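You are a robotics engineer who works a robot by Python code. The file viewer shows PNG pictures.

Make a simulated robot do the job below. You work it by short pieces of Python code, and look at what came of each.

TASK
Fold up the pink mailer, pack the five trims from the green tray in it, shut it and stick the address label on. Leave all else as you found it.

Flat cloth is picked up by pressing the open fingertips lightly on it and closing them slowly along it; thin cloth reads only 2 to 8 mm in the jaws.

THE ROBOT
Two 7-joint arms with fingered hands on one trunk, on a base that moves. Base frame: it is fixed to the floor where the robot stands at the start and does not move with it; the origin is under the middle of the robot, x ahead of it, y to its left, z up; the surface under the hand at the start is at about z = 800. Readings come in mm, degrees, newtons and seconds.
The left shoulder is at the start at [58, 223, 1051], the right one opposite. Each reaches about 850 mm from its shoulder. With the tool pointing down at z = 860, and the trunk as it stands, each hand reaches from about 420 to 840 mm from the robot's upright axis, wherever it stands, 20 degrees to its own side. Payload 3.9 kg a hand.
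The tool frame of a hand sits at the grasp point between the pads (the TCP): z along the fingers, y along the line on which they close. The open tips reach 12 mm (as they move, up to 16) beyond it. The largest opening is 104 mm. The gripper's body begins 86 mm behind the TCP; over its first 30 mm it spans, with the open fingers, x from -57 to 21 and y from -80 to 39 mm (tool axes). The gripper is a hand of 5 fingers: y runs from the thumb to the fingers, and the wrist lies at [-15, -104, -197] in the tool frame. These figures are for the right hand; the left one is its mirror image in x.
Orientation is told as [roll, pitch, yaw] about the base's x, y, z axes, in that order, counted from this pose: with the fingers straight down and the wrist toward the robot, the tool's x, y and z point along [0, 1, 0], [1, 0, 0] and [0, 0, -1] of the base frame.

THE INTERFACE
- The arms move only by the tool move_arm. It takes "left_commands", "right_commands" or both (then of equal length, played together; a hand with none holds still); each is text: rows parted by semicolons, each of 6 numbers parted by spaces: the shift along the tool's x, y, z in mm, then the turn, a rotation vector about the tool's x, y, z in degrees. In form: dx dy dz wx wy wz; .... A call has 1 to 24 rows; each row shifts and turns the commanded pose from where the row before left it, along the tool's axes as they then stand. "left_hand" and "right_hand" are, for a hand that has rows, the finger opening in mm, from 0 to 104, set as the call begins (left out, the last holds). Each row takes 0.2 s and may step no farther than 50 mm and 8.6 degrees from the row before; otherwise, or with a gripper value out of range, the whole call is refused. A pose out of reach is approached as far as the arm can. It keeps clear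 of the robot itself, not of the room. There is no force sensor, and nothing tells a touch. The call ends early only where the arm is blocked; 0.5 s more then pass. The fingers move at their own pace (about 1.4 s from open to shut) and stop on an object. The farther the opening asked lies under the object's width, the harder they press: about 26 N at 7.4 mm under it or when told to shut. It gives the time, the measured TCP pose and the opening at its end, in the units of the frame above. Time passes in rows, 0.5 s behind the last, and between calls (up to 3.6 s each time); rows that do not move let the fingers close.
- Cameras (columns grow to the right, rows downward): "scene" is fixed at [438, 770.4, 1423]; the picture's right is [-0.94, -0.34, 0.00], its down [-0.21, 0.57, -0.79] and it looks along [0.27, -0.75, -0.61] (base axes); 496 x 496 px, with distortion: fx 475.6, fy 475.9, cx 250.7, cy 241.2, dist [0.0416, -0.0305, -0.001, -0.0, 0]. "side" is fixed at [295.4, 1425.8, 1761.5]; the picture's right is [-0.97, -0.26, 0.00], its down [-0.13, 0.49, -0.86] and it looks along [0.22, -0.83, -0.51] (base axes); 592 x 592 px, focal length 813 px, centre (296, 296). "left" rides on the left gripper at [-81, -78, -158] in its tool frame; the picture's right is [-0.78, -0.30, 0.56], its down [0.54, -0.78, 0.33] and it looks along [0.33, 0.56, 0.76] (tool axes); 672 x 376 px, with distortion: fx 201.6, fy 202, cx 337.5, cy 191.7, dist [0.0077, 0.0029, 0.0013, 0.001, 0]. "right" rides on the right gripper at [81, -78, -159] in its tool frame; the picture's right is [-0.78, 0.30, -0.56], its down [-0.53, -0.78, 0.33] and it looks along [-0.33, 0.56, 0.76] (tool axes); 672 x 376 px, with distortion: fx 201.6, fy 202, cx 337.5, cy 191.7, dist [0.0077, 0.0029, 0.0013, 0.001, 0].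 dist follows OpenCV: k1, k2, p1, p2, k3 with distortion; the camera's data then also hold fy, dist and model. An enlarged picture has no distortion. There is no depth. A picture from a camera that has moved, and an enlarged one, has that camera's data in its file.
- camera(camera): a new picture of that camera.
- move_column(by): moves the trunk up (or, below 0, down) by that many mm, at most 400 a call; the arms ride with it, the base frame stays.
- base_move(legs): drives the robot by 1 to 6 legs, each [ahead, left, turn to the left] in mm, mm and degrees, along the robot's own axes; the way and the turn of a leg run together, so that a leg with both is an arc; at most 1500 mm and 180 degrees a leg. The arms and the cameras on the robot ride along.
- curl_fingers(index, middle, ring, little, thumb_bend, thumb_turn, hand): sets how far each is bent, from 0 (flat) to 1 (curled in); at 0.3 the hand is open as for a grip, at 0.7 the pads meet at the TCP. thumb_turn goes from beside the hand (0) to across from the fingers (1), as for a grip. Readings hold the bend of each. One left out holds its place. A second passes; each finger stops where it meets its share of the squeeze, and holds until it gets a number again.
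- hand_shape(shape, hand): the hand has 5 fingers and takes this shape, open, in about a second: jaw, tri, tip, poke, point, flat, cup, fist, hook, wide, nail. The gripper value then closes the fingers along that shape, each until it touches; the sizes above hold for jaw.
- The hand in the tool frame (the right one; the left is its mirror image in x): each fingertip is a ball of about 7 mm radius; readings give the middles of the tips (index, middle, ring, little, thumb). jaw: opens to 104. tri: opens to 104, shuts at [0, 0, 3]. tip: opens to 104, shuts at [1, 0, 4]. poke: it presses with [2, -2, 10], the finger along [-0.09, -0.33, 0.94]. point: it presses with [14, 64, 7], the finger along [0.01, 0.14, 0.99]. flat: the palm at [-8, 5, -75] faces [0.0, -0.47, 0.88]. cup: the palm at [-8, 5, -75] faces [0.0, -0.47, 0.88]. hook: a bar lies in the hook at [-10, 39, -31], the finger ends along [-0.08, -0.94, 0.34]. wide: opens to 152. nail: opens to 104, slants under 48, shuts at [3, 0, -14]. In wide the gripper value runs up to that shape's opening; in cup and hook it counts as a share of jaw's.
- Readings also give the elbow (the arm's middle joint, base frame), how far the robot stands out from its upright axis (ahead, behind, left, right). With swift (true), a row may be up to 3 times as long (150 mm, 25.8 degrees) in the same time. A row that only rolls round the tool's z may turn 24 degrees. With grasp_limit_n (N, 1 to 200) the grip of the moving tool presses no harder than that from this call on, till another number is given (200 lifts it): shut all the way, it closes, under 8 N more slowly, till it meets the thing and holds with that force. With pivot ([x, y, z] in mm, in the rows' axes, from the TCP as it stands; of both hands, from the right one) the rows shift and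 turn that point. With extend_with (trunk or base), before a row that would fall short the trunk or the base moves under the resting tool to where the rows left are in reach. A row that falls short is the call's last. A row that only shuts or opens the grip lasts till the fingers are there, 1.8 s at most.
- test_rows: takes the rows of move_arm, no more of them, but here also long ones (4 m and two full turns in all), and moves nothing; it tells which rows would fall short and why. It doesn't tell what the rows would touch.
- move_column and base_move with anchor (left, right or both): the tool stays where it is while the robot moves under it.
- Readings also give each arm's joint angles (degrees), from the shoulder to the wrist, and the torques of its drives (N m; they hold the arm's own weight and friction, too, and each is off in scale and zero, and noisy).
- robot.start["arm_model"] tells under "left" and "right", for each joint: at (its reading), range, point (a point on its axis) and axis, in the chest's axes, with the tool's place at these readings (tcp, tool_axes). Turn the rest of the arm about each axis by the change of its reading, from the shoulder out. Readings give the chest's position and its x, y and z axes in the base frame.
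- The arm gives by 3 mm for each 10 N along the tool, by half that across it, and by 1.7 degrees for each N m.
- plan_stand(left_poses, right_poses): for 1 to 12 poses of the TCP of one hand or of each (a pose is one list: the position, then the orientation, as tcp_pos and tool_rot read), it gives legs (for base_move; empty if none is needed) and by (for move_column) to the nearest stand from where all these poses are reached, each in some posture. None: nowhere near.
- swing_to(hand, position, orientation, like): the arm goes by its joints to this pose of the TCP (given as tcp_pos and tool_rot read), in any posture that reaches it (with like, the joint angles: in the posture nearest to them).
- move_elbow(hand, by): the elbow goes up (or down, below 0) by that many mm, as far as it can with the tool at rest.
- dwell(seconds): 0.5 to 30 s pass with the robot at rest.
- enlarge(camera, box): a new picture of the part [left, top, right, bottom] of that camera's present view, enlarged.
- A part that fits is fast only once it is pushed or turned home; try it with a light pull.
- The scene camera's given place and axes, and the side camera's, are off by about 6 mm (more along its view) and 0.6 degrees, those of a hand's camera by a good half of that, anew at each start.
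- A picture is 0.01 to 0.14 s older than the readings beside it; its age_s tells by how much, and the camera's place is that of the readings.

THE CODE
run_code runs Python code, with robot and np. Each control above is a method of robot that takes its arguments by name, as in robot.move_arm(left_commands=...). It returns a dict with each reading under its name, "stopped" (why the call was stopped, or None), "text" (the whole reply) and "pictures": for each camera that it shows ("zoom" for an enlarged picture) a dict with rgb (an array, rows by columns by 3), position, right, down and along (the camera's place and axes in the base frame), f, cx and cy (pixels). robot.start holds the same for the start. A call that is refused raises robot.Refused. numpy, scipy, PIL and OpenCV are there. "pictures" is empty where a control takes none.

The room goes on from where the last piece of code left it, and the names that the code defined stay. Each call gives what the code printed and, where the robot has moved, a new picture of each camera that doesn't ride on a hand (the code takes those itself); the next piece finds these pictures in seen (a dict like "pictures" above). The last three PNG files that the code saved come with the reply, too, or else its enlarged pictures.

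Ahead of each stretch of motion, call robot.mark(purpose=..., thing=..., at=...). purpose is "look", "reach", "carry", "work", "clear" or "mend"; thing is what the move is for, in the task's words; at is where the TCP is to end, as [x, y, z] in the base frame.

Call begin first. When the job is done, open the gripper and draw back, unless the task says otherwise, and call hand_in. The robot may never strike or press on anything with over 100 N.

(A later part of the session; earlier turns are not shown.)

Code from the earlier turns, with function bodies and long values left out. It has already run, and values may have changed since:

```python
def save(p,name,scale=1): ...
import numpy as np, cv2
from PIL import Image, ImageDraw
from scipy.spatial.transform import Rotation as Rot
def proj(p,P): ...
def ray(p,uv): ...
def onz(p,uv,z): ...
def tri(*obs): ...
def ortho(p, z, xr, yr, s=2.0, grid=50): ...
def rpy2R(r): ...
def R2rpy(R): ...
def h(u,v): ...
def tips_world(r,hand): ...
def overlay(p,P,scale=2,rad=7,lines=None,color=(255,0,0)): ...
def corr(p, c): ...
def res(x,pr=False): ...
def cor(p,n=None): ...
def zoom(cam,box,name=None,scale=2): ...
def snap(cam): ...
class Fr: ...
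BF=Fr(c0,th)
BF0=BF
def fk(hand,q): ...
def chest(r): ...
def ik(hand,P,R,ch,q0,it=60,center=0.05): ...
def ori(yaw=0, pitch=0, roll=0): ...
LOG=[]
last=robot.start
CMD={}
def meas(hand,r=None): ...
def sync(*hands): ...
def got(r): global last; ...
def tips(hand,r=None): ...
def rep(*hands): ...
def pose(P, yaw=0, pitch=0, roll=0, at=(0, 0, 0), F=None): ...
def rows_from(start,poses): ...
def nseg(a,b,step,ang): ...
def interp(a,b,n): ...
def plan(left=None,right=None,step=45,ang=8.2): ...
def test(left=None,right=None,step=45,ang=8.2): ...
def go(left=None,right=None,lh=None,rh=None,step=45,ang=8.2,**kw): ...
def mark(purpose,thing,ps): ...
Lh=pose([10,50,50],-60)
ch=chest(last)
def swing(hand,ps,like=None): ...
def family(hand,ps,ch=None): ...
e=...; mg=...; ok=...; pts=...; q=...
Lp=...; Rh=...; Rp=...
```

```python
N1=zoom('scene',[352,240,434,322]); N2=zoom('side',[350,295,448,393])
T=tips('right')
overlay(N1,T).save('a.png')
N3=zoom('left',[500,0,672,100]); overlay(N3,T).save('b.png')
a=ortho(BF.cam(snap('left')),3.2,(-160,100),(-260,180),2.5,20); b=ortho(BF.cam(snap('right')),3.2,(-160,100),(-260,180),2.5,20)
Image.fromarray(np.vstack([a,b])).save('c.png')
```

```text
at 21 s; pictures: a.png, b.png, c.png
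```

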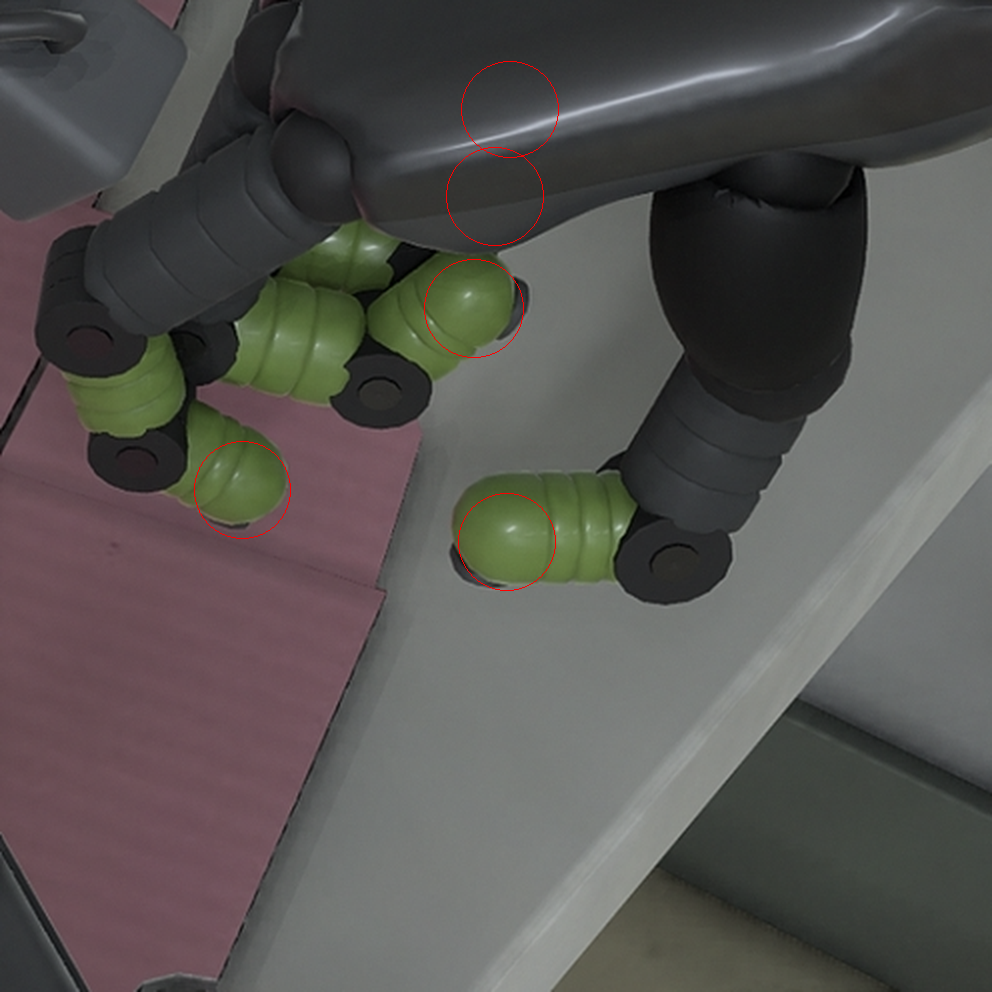

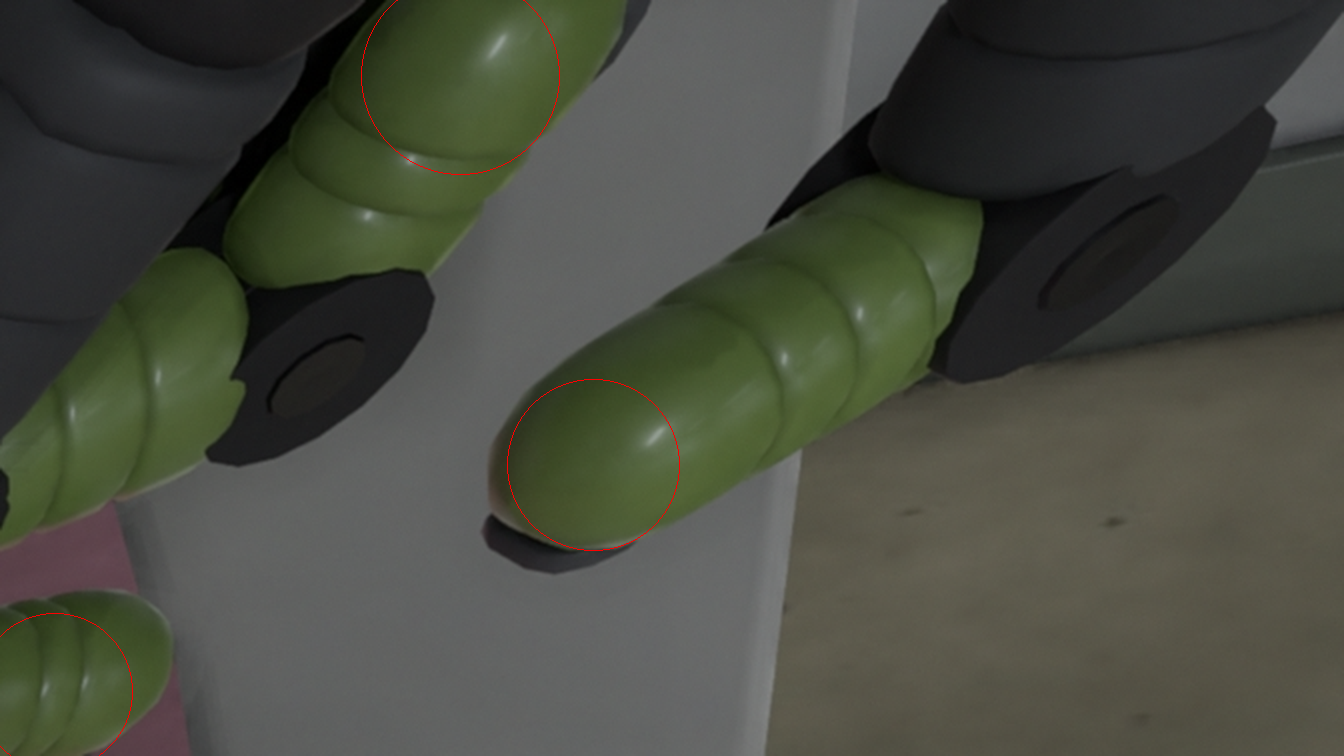

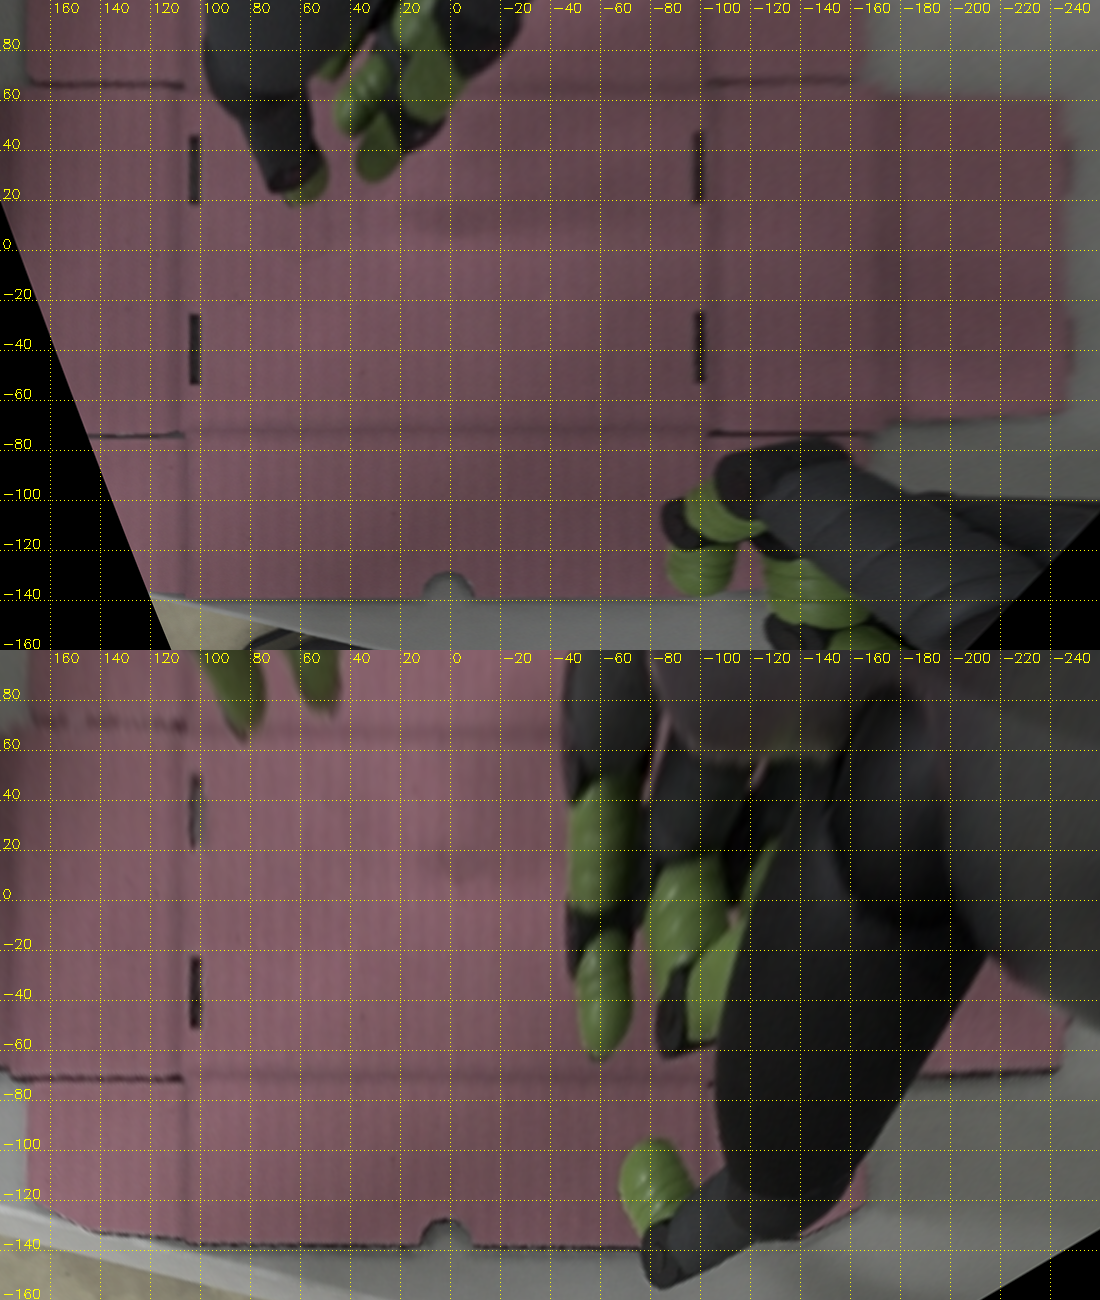

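```python
BF=Fr(BF0.w([-2.5,1.2,0])[:2],BF0.th,801.5)
pR,RR=meas('right')
for n,a,b in [('tip',(506,527),(592,453)),('IP',(675,565),(1108,255)),('nail front',(451,553),(484,535)),('nail rear',(503,585),(634,543))]:
    X,e=tri((N1,h(*a)),(N3,h(*b))); print(n,BF.l(X),RR.T@(X-pR),e)
print(BF.l(tips('right')))
overlay(N2,tips('right')).save('a.png')
print(last['text'])
```

```text
tip [-153.1  -56.    64.4] [  2.8 -18.4 -18. ] [0.4, 0.4]
IP [-176.9  -56.7   67.4] [ 10.4 -40.1 -24.9] [0.3, 0.3]
nail front [-147.2  -54.    59.5] [  2.8 -13.1 -12.2] [0.6, 0.6]
nail rear [-155.4  -49.7   59.6] [  9.6 -19.1 -13.4] [0.0, 0.0]
[[-117.8  -44.    66.8]
 [-141.2  -64.    95.2]
 [-138.7  -79.6  103.5]
 [-136.6  -92.6  109.7]
 [-153.9  -57.2   61.2]]
time_s: 20.1
left_tcp_pos: [590.2, 189.4, 852.6]
left_tool_rot: [-0.3, -0.3, -67.3]
left_finger_gap: 43.0
left_shape: jaw
left_bend: [0.56, 0.55, 0.55, 0.52, 0.51, 1.0]
left_fingertips: [[-5.5, 24.8, 4.5], [10.3, 25.9, 4.2], [27.0, 27.4, -0.7], [41.9, 31.6, -11.8], [0.3, -32.2, 3.6]]
left_joint angles: [58.5, 28.1, -43.2, 86.8, 67.5, -76.4, -20.7]
left_joint torques: [12.54, 1.71, 4.6, 3.53, 0.28, 0.75, 0.04]
left_elbow: [348.3, 485.5, 950.5]
right_tcp_pos: [433.9, 108.0, 851.3]
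right_tool_rot: [-0.3, -9.9, 12.6]
right_finger_gap: 24.5
right_shape: nail
right_bend: [0.71, 0.93, 0.95, 0.96, 0.5, 1.0]
right_fingertips: [[2.0, 18.8, -14.0], [-8.9, -4.7, -46.9], [-24.5, -6.3, -55.5], [-37.4, -7.6, -61.9], [2.0, -20.0, -15.1]]
right_joint angles: [54.3, 24.3, -68.8, 127.9, 16.7, -92.3, 60.5]
right_joint torques: [12.47, 0.67, 4.93, 1.37, -0.33, 0.57, -0.18]
right_elbow: [252.3, -213.8, 922.0]
left joints allow a turn about the tool's z of: [90.0, -100.0]
right joints allow a turn about the tool's z of: [30.0, -240.0]
trunk travel left (down, up): [-235.0, 156.0]
robot x, y, heading: [22.9, 157.2, -7.2]
stands out: [627.0, 400.0, 446.0, 410.0]
chest position: [22.4, 159.4, 1119.6]
chest axes: [[0.9878, -0.1265, -0.0904], [0.127, 0.9919, -0.0005], [0.0897, -0.011, 0.9959]]
at 21 s; pictures: a.png
```

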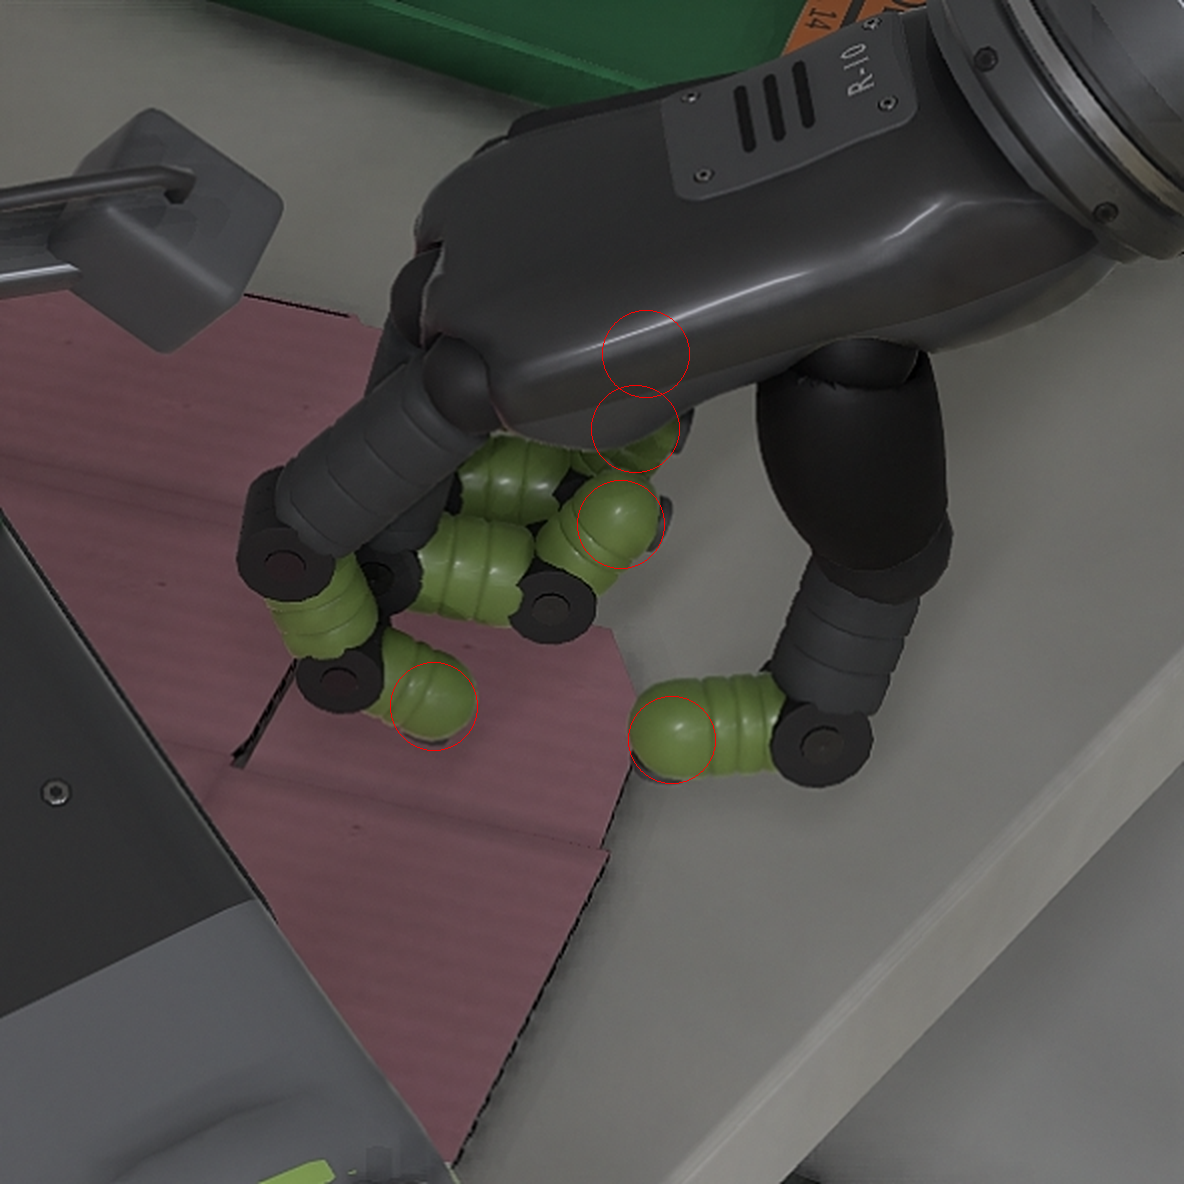

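```python
TH=np.array([2,-19.5,-15.5])
Lhold=pose([15,50,10.5],-60)
Rs=pose([-150,-55,8],15,6,at=TH)
mark('reach','pink mailer front wall',Rs)
go([pose([15,50,20],-60),Lhold],[pose([-150,-55,16],15,6,at=TH),Rs],step=[30,5])
rep(); print(last['left_joint torques'],last['right_joint torques'],LOG[-2]['right_joint torques'])
N1=zoom('scene',[340,255,422,337]); overlay(N1,tips('right')).save('a.png')
Lp=snap('left'); overlay(Lp,np.vstack([tips('left'),tips('right')])).save('b.png')
Rp=snap('right'); overlay(Rp,np.vstack([tips('left'),tips('right')])).save('c.png')
```

```text
left t 22.7 box [14.9 51.1 13.4] ypr [-59.6   0.4  -0.3] err [-0.1  1.1  2.9] 0.6 gap 0.2 bend [0.7, 0.71, 0.71, 0.71, 0.73, 1.0]
   tips [10.9 44.2  9.7] [25.4 56.4 10.6] [40.  62.2 13.3] [54.6 69.1 25. ] [15.5 51.3 12.3] 
   q [ 55.3  27.6 -43.9  83.9  66.2 -72.3 -24. ] elb [-271.7  309.7  138.3]
right t 22.7 box [-129.9  -51.6   -6. ] ypr [15.   6.  -0.3] err [-0.7 -0.1 -0.6] 0.3 gap 25.0 bend [0.71, 0.93, 0.95, 0.96, 0.5, 1.0]
   tips [-113.8  -45.1    9.9] [-136.9  -62.4   40.2] [-135.3  -78.1   48.7] [-133.9  -91.    55. ] [-151.2  -55.1    6.9] 
   q [ 50.2  22.9 -71.9 121.2  12.6 -90.5  64. ] elb [-284.4 -386.9  100.6]
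[10.18, 1.78, 2.69, 2.66, 0.43, 0.07, -0.01] [12.84, -0.49, 4.67, 1.75, -0.32, 0.53, -0.15] [12.47, 0.67, 4.93, 1.37, -0.33, 0.57, -0.18]
at 23 s; pictures: scene, side, a.png, b.png, c.png
```

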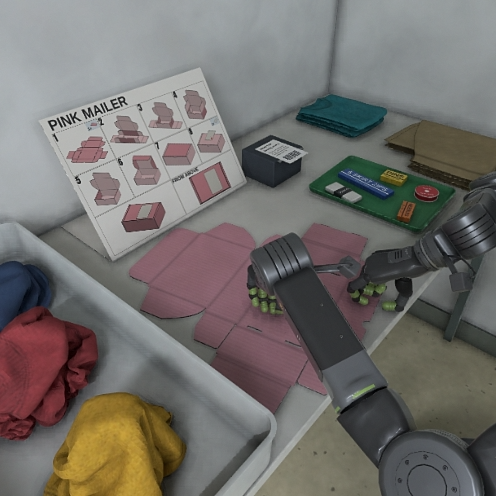

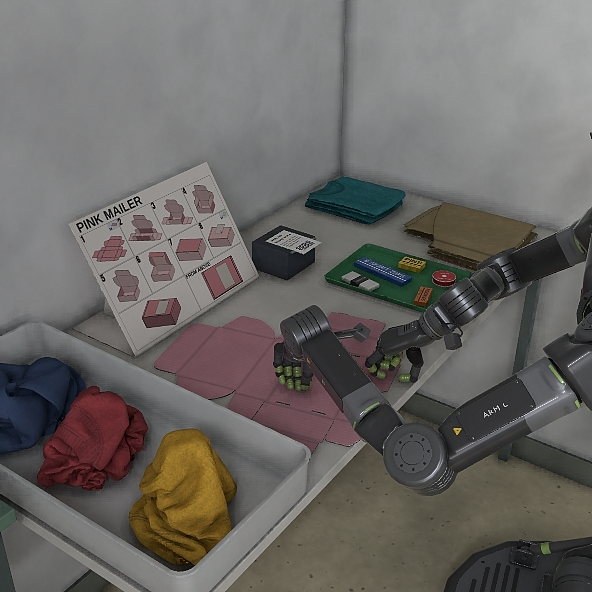

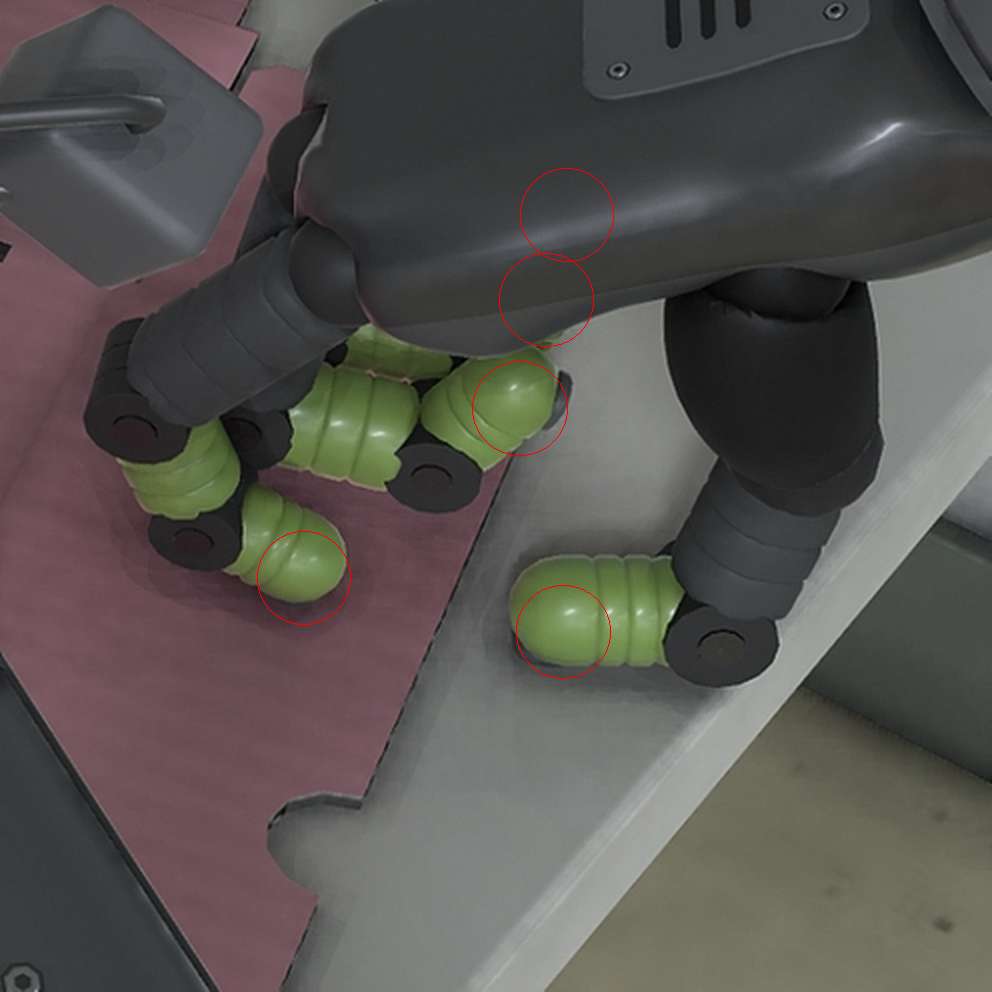

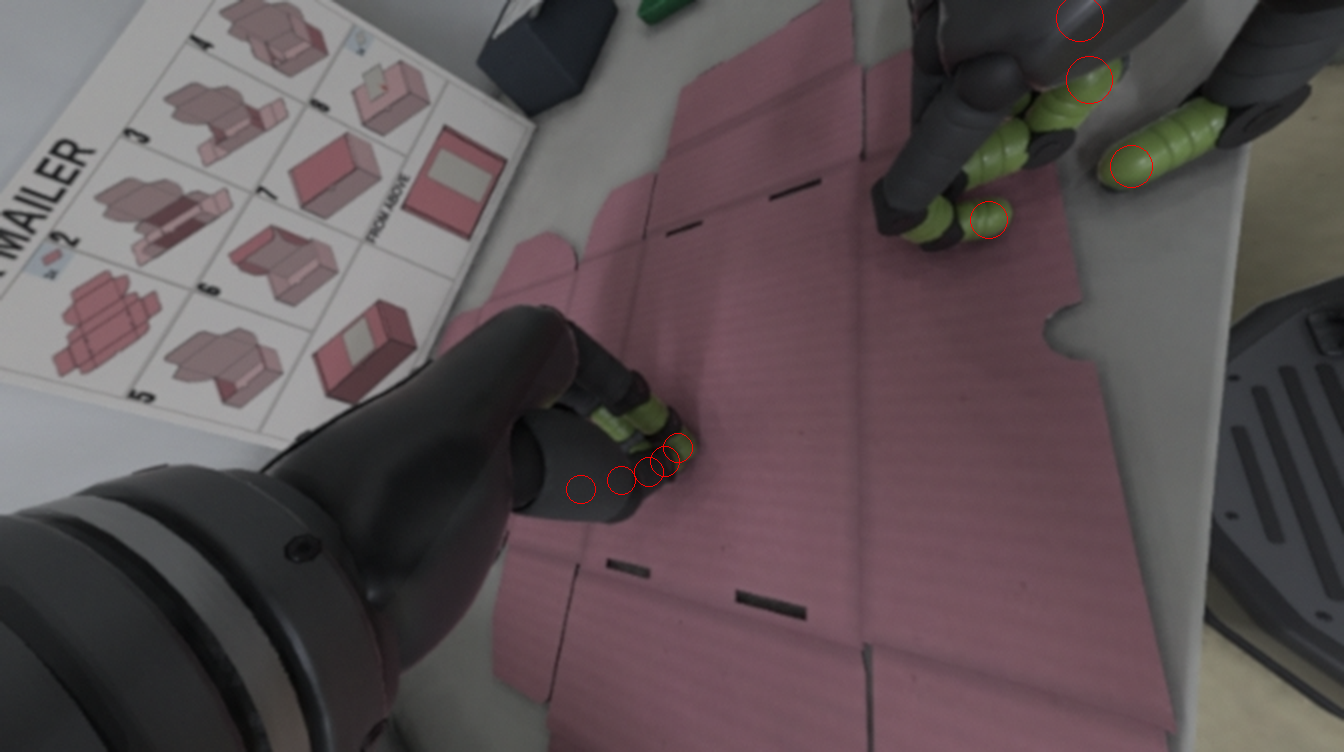

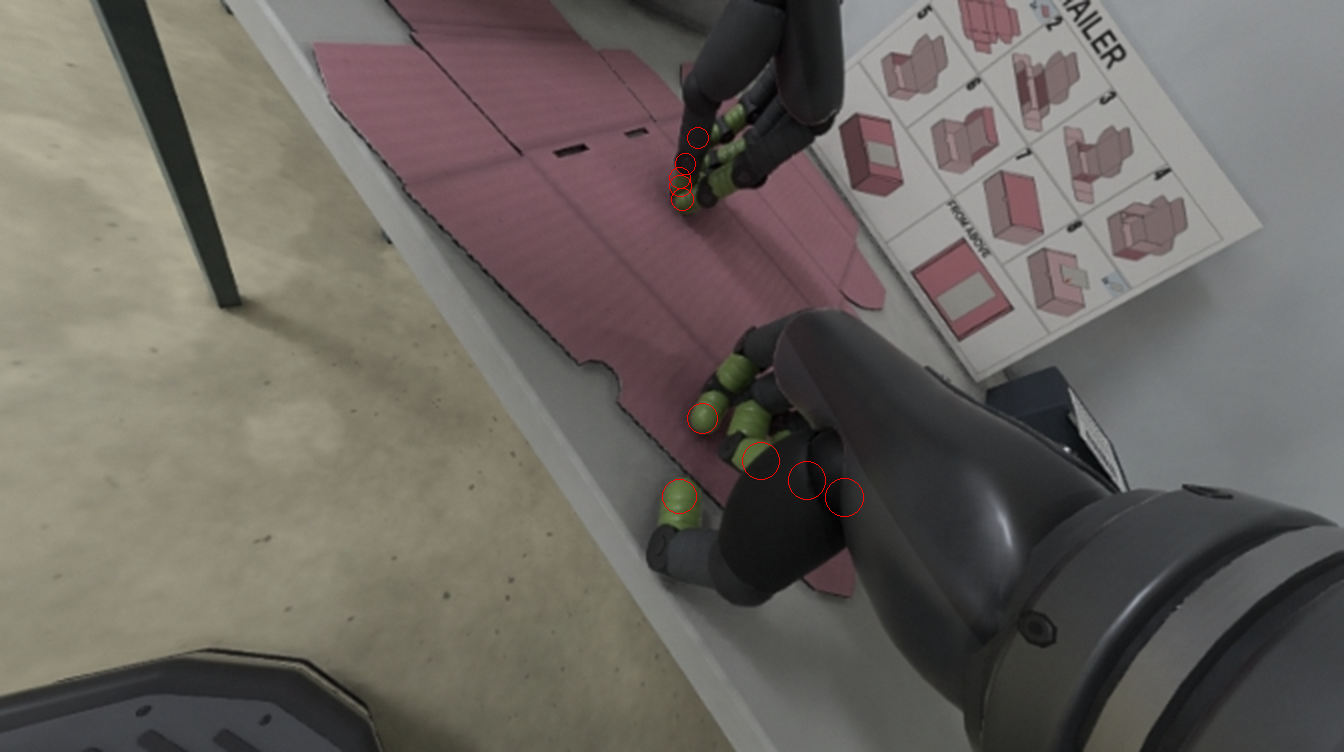

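```python
mark('work','pink mailer front wall',pose([-137,-55,5.5],15,8,at=TH))
Lhold=pose([15,50,9.5],-60)
go([Lhold],[pose([-147,-55,5.3],15,8,at=TH),pose([-137.5,-55,5.3],15,8,at=TH)],step=[4,4])
rep(); print(last['left_joint torques'],last['right_joint torques'],last['right_fingertips'])
N1=zoom('scene',[335,255,417,337]); overlay(N1,None).save('a.png')
N3=zoom('left',[490,40,610,110],'b.png')
```

```text
left t 24.0 box [16.2 51.9 12.9] ypr [-59.6   0.5  -0.2] err [1.2 1.9 3.4] 0.7 gap 0.2 bend [0.7, 0.71, 0.71, 0.71, 0.75, 1.0]
   tips [10.8 46.5  8.4] [25.7 55.4  9.1] [41.3 63.  12.8] [55.9 69.9 24.6] [16.8 51.4 11.9] 
   q [ 55.3  27.5 -43.9  83.6  66.3 -72.1 -24.2] elb [-271.7  309.7  138.3]
right t 24.0 box [-119.   -51.1   -6.1] ypr [15.1  7.6  0.1] err [-2.7  0.3  1.2] 0.4 gap 25.0 bend [0.71, 0.93, 0.95, 0.96, 0.5, 1.0]
   tips [-103.3  -44.8   10.3] [-127.1  -62.6   39.8] [-125.7  -78.3   48. ] [-124.4  -91.4   54.2] [-140.6  -54.8    6.2] 
   q [ 50.1  23.5 -71.6 119.8  11.6 -87.6  63.7] elb [-283.8 -389.6   99.7]
[9.54, 3.57, 2.03, 2.83, 0.28, -0.05, 0.1] [13.28, 0.97, 4.95, 0.7, -0.62, 0.65, -0.14] [[2.0, 18.8, -14.0], [-8.9, -4.7, -46.9], [-24.5, -6.3, -55.5], [-37.4, -7.6, -61.9], [2.0, -20.0, -15.1]]
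at 24 s; pictures: scene, side, a.png, b.png
```

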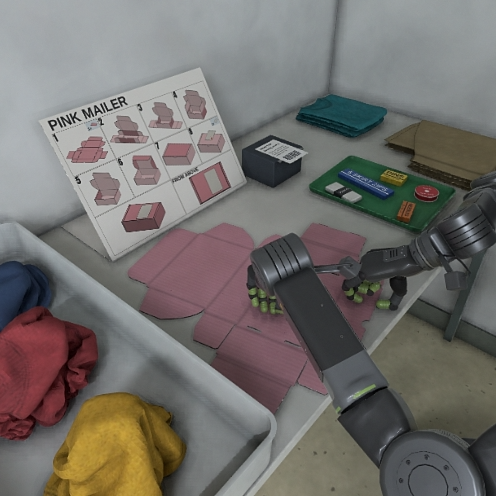

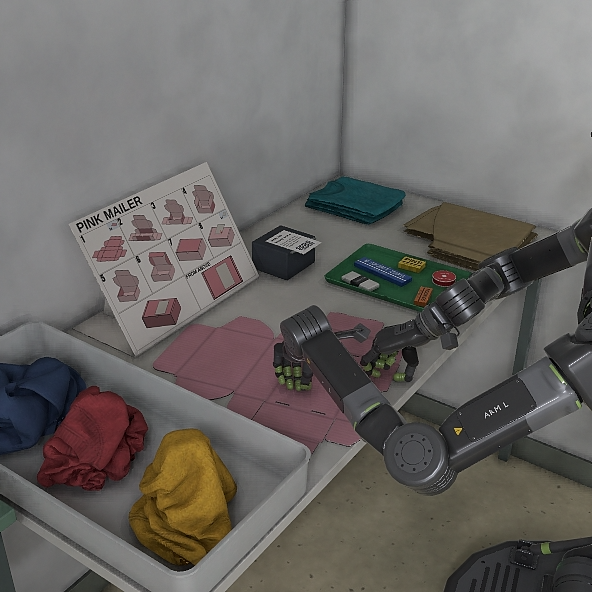

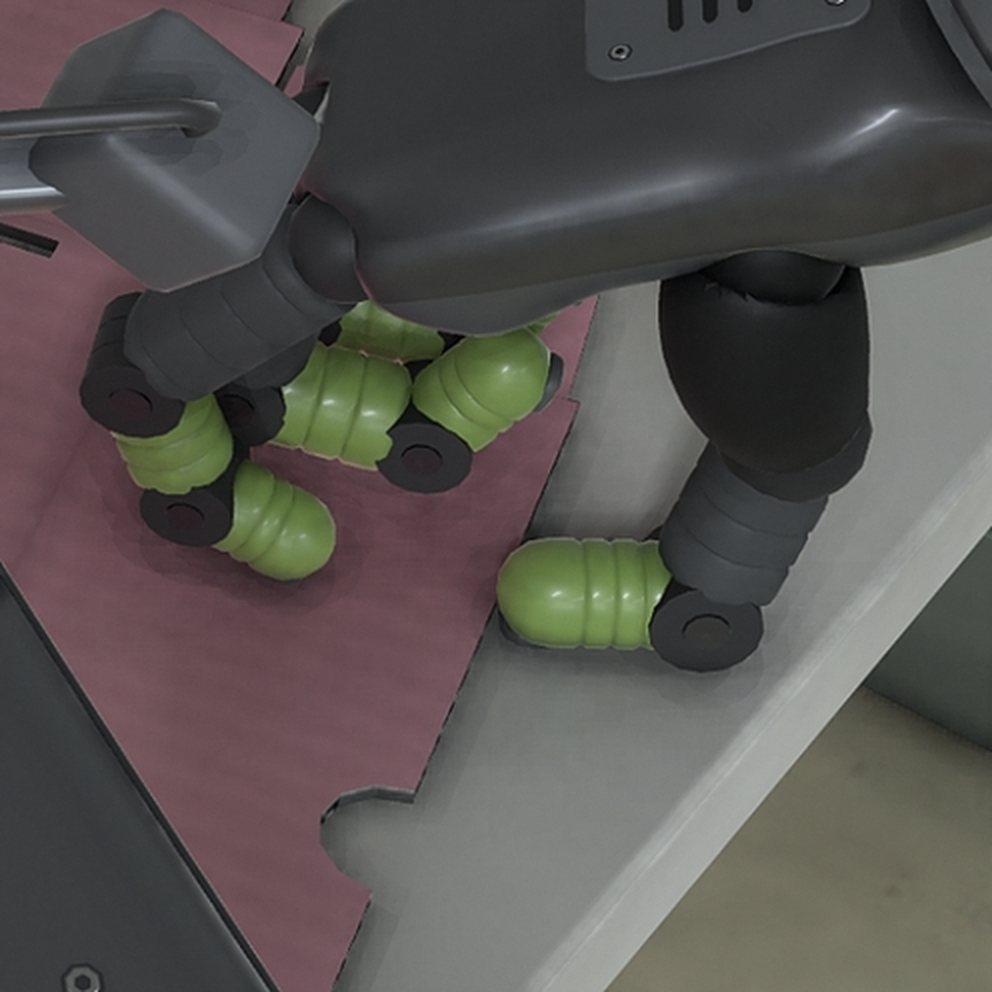

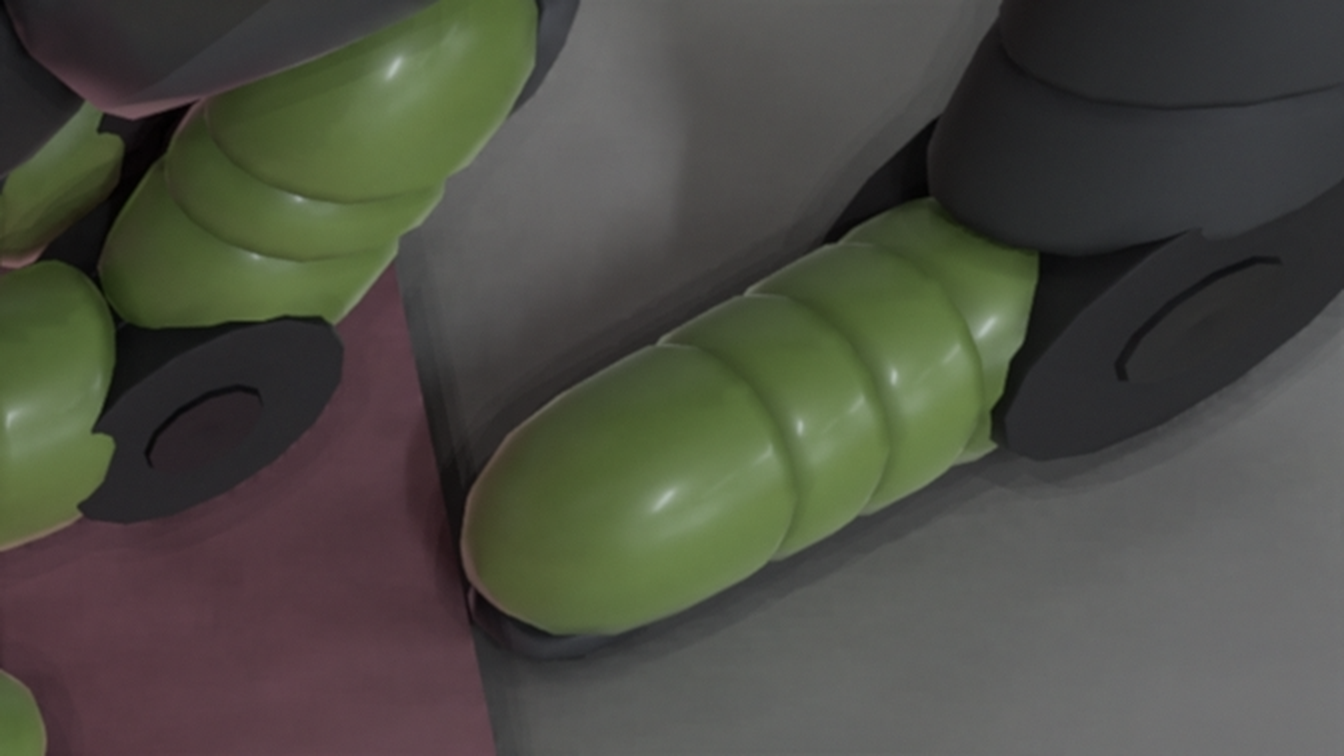

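```python
go(None,[pose([-136.5,-55,9],15,8,at=TH),pose([-135,-55,14],15,8,at=TH),pose([-132.5,-55,21],15,8,at=TH)],step=4)
rep('right'); print(last['right_joint torques'])
N1=zoom('scene',[335,255,417,337]); overlay(N1,None).save('a.png')
Lp=snap('left'); save(Lp,'b.png',2)
```

```text
right t 25.3 box [-110.6  -51.2   10. ] ypr [14.9  7.8  0.1] err [0.7 0.2 1.6] 0.2 gap 24.2 bend [0.71, 0.93, 0.95, 0.96, 0.5, 1.0]
   tips [-94.9 -45.   26.4] [-118.9  -62.7   55.8] [-117.6  -78.5   64.1] [-116.3  -91.5   70.2] [-132.2  -54.9   22.2] 
   q [ 52.3  23.3 -70.9 120.1  13.7 -88.8  63.6] elb [-275.8 -387.9  111.7]
[13.22, -0.83, 4.74, 2.01, -0.37, 0.36, -0.14]
at 25 s; pictures: scene, side, a.png, b.png
```

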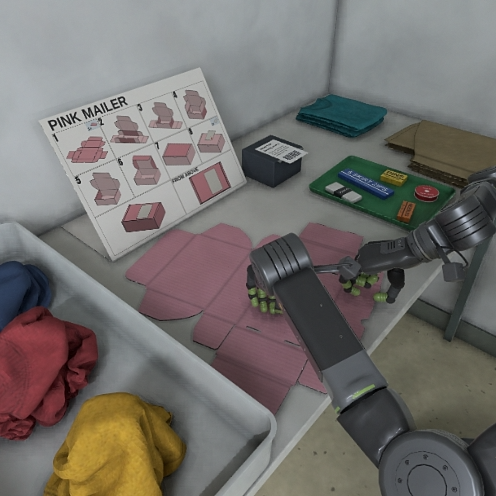

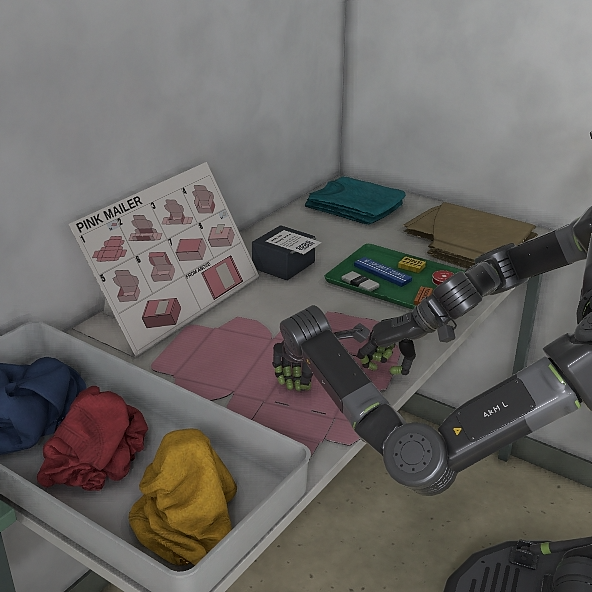

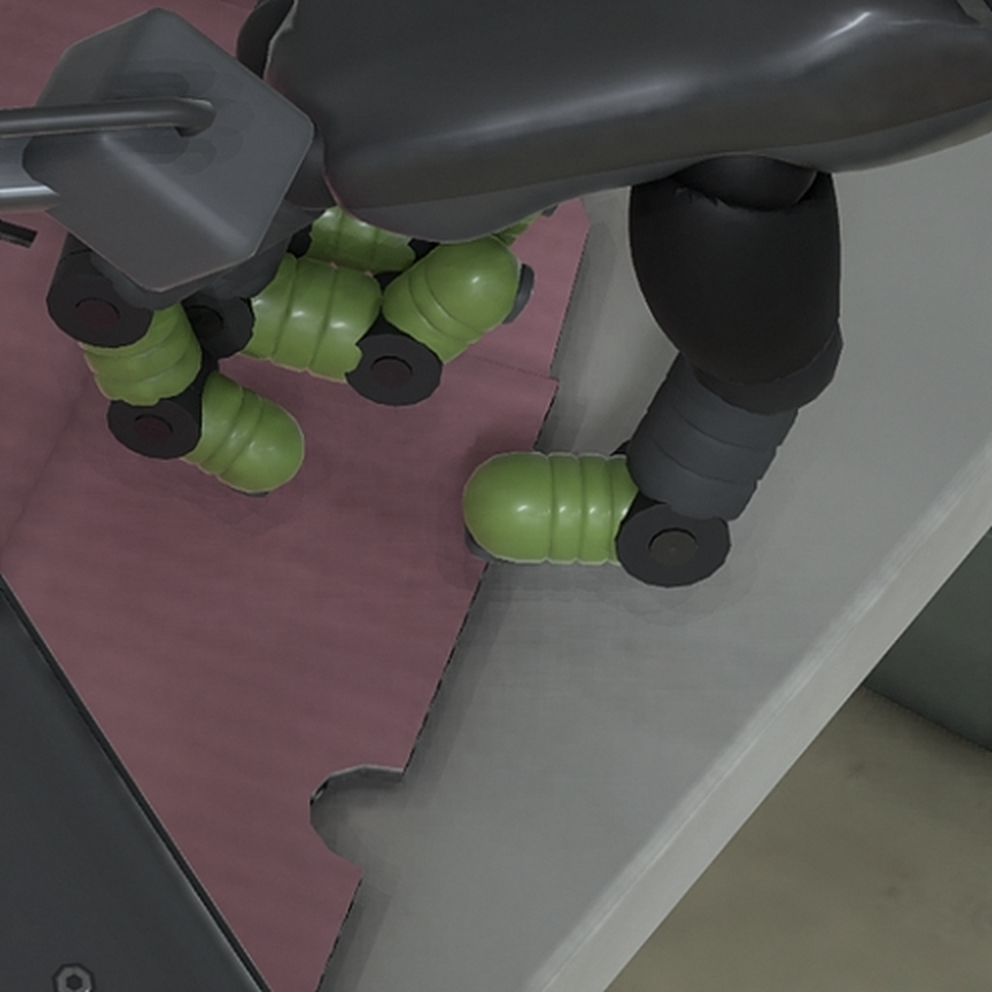

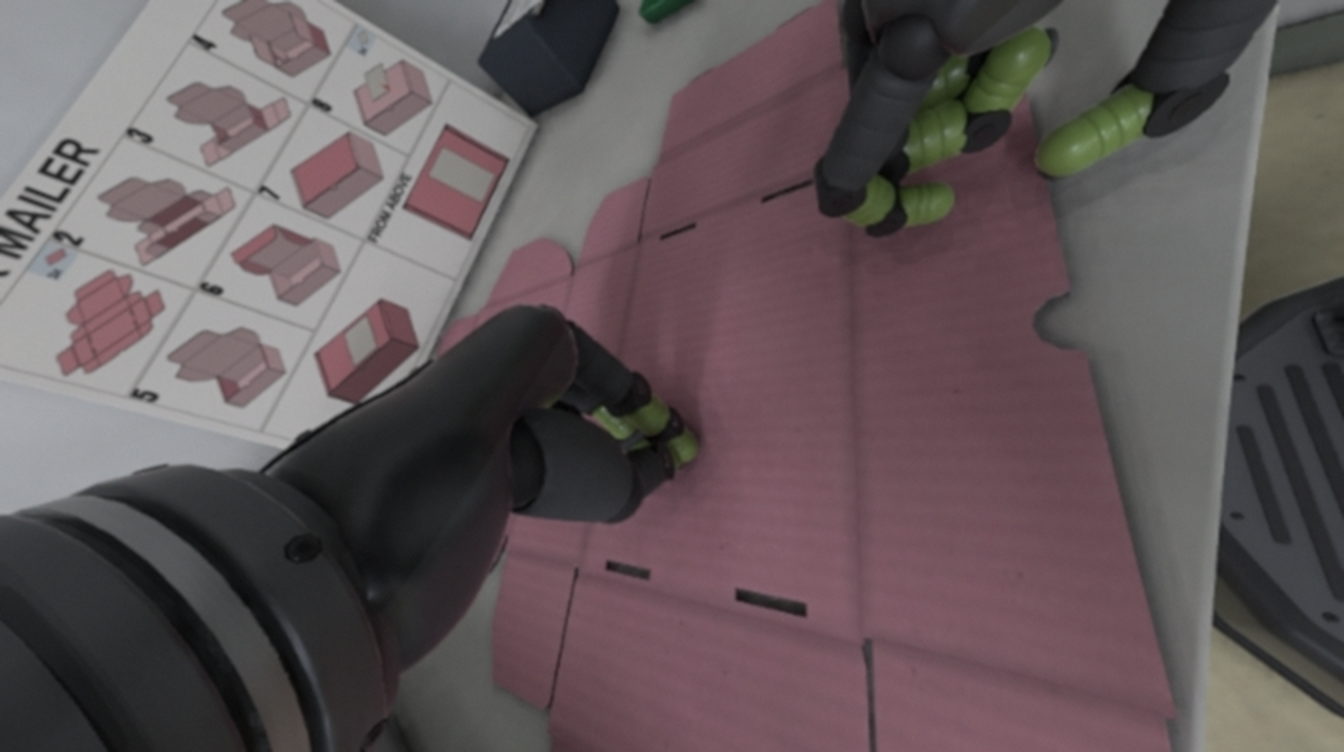

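```python
def force(hand,r1,r0,pt=None):
    cp,cR=chest(r1); p,R,pts,ax=fk(hand,r1[hand+'_joint angles'])
    if pt is not None: p=p+R@np.array(pt)
    J=np.cross(ax,p-pts)/1000
    dt=np.array(r1[hand+'_joint torques'])-np.array(r0[hand+'_joint torques'])
    w=np.array([1,1,1.5,1.5,3,3,3.])
    f=np.linalg.lstsq(J*w[:,None],dt*w,rcond=None)[0]
    return (cR@f)@BF.R, dt-J@f
print(len(LOG))
print('right push',force('right',LOG[-2],LOG[-3],TH)); print('right now',force('right',LOG[-1],LOG[-3],TH))
for i in(-3,-2,-1): print('left',force('left',LOG[i],LOG[-4]))
def orth(cam,z=3.0,xr=(-160,100),yr=(-260,180),s=2.5,g=20,name=None):
    p=cam if isinstance(cam,dict) else snap(cam)
    im=ortho(BF.cam(p),z,xr,yr,s,g)
    if name: Image.fromarray(im).save(name)
    return im
Image.fromarray(np.vstack([orth('left'),orth('right')])).save('c.png')
```

```text
8
right push (array([ 3.2,  0.1, -1.8]), array([ 0.1,  0.7, -0. ,  0.1,  0.1,  0.2,  0. ]))
right now (array([-0.7, -0.7,  1.1]), array([ 0.2, -0.4, -0.1, -0.1, -0. , -0.1,  0. ]))
left (array([-1.9, -0.2, -4.1]), array([ 0.4,  0.1, -0.2, -0.2,  0.1, -0. , -0.1]))
left (array([-2.6,  1.1, -4.7]), array([ 0.3,  1.1, -0.6,  0.4,  0.1,  0.2,  0.1]))
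left (array([-2.5,  1.2, -5.4]), array([ 0.1,  1.1, -0.6,  0.4,  0.1,  0.2,  0. ]))
at 25 s; pictures: c.png
```

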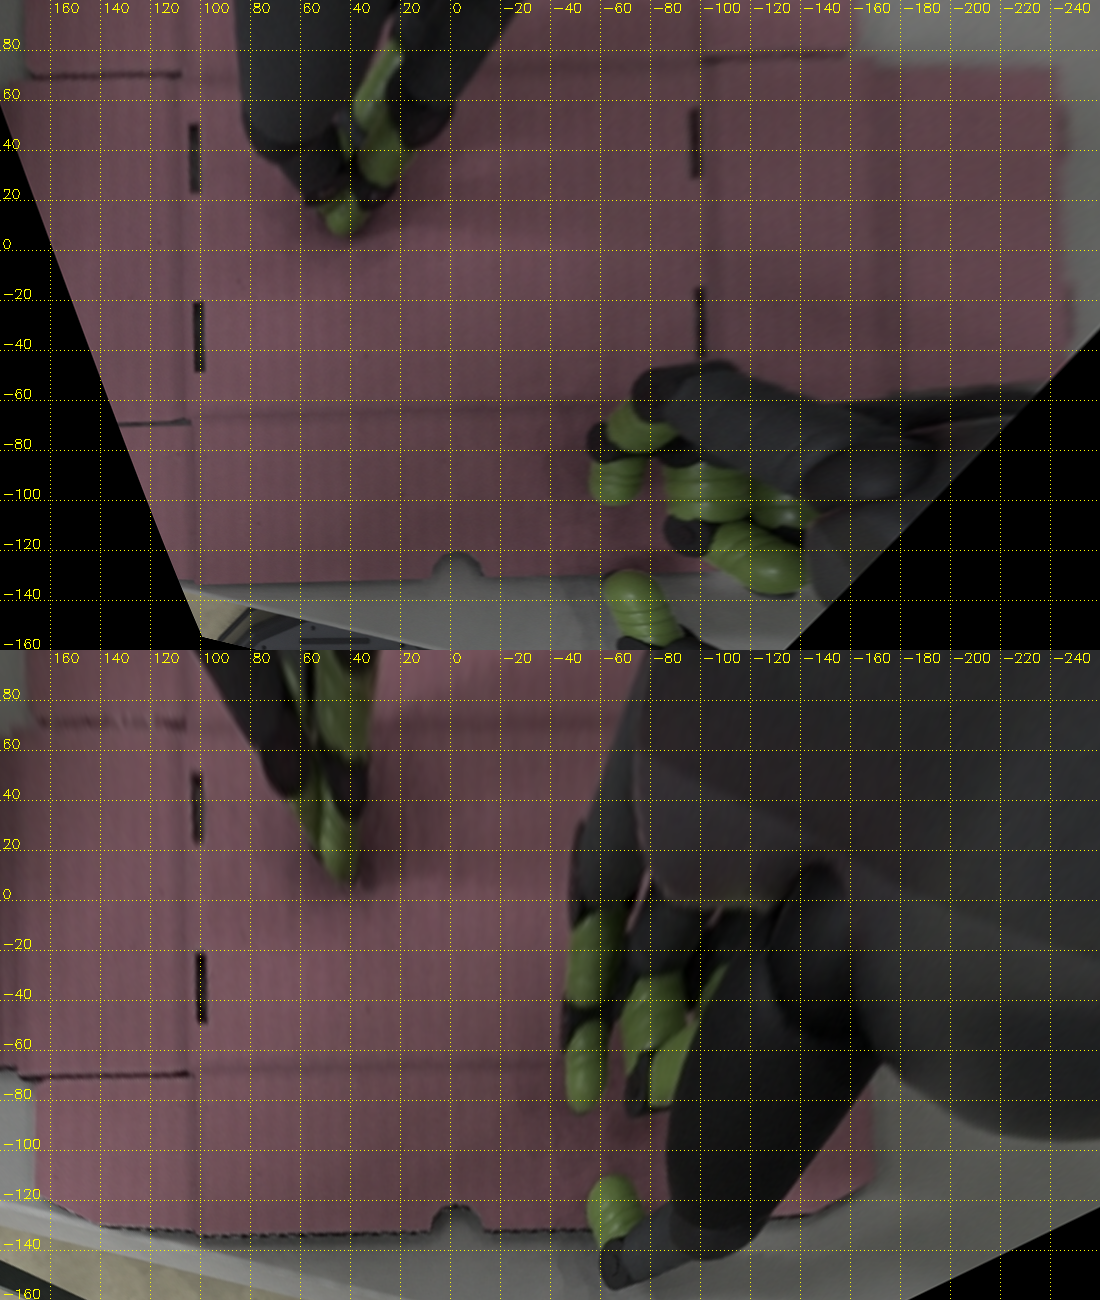

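```python
SLOT=np.array([[36.3,-101.2],[-36.3,-101.2],[36.3,101.2],[-36.3,101.2]])
def pinkness(im):
    im=im.astype(float); return (im[...,0]-im[...,1])/(im.sum(-1)/3+8)
def findslots(p,F=None,rad=14,z=3.0):
    F=F or BF; out=[]; s=3
    for k,(sx,sy) in enumerate(SLOT):
        im=ortho(F.cam(p),z,(sx-rad-22,sx+rad+22),(sy-rad-8,sy+rad+8),s,0)
        pk=pinkness(im); pk=np.clip(pk/0.28,0,1).astype(np.float32); pk[im.sum(-1)==0]=0
        T=np.ones((40*s,13*s),np.float32); T[6*s:34*s,int(4.33*s):int(8.67*s)]=0
        m=cv2.matchTemplate(pk,T,cv2.TM_CCOEFF_NORMED); m=np.nan_to_num(m); _,mx,_,(u,v)=cv2.minMaxLoc(m)
        if mx>0.62: out.append((k,sx+rad+22-(v+20*s-.5)/s,sy+rad+8-(u+6.5*s-.5)/s,mx))
    return out
def rigid(A,B):
    A=np.array(A,float);B=np.array(B,float);a=A-A.mean(0);b=B-B.mean(0)
    t=np.arctan2((a[:,0]*b[:,1]-a[:,1]*b[:,0]).sum(),(a*b).sum()); R=np.array([[np.cos(t),-np.sin(t)],[np.sin(t),np.cos(t)]])
    c=B.mean(0)-R@A.mean(0); return c,np.degrees(t),B-(A@R.T+c)
def fitbase(ps,apply=True,rad=14):
    global BF
    A=[];B=[]
    for p in ps:
        for k,x,y,m in findslots(p,rad=rad): A.append(SLOT[k]);B.append((x,y)); print('  ',p['cam'],k,round(x-SLOT[k][0],1),round(y-SLOT[k][1],1),round(m,2))
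    if len(set(map(tuple,A)))<2: print('too few slots'); return
    c,t,e=rigid(A,B); print('shift',c,'turn',round(t,2),'resid',np.abs(e).max().round(1))
    if apply: BF=Fr(BF.w([c[0],c[1],0])[:2],BF.th+t); print('BF',BF.c,round(BF.th,2))
def rot_about(P,o,ax,deg):
    R=Rot.from_rotvec(np.array(ax,float)*np.radians(deg)).as_matrix(); return (np.array(P,float)-o)@R.T+o
def model(a):
    # outlines (box frame) of all panels at the fold angles in dict a
    g=lambda k:a.get(k,0); z=1.5; out={}
    def P(l): return np.array([[x,y,z] for x,y in l+l[:1]],float)
    fF=lambda X:rot_about(X,np.array([-68.5,0,z]),(0,1,0),g('F'))
    fB=lambda X:rot_about(X,np.array([68.5,0,z]),(0,-1,0),g('B'))
    fL=lambda X:fB(rot_about(X,np.array([136.5,0,z]),(0,-1,0),g('lid')))
    out['base']=P([(-68.5,-107),(-68.5,107),(68.5,107),(68.5,-107)])
    out['F']=fF(P([(-68.5,-104),(-136,-104),(-136,-10),(-126,0),(-136,10),(-136,104),(-68.5,104)]))
    out['B']=fB(P([(68.5,-104),(136.5,-104),(136.5,104),(68.5,104)]))
    out['lid']=fL(P([(136.5,-97),(270,-97),(270,97),(136.5,97)]))
    out['T']=fL(rot_about(P([(270,-92),(318,-92),(328,-86),(332,-76),(332,76),(328,86),(318,92),(270,92)]),np.array([270,0,z]),(0,-1,0),g('T')))
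    for s,n in((1,'L'),(-1,'R')):
        ear=[(71,104),(71,165),(76,169.5),(118.5,169.5),(131.5,144),(134.5,104)]
        out['eF'+n]=fF(rot_about(P([(-x,s*y) for x,y in ear]),np.array([0,s*104,z]),(s,0,0),g('eF'+n)))
        out['eB'+n]=fB(rot_about(P([(x,s*y) for x,y in ear]),np.array([0,s*104,z]),(s,0,0),g('eB'+n)))
        out['d'+n]=fL(rot_about(P([(x,s*y) for x,y in [(139,97),(143,112),(152,126),(166,138),(197,156),(242,156),(263,97)]]),np.array([0,s*97,z]),(s,0,0),g('d'+n)))
        f1=lambda X:rot_about(X,np.array([0,s*107,z]),(s,0,0),g('o'+n))
        f2=lambda X:f1(rot_about(X,np.array([0,s*175,z]),(s,0,0),g('i'+n)/2))
        f3=lambda X:f2(rot_about(X,np.array([0,s*181.5,z]),(s,0,0),g('i'+n)/2))
        out['o'+n]=f1(P([(-70.5,s*107),(-70.5,s*175),(70.5,s*175),(70.5,s*107)]))
        out['i'+n]=f3(P([(-66,s*181.5),(-63,s*248.5),(63,s*248.5),(66,s*181.5)]))
    return out
ANG={}
def show(p,name,a=None,scale=2,hands=()):
    L=[]
    for k,X in model(ANG if a is None else a).items():
        L.append(BF.w(np.vstack([np.linspace(X[i],X[i+1],5) for i in range(len(X)-1)])))
    overlay(p,np.vstack([tips(x) for x in hands]) if hands else None,scale,lines=L).save(name)
Lp=snap('left');Rp=snap('right')
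fitbase([Lp,Rp]); show(Rp,'a.png')
```

```text
left 2 -1.2 0.3 0.78
   left 3 1.2 -1.3 0.81
   right 2 -2.5 -1.7 0.69
shift [ 0.1 -1. ] turn 0.55 resid 2.0
BF [571.7 140.8 801.5] -6.93
at 25 s; pictures: a.png
```

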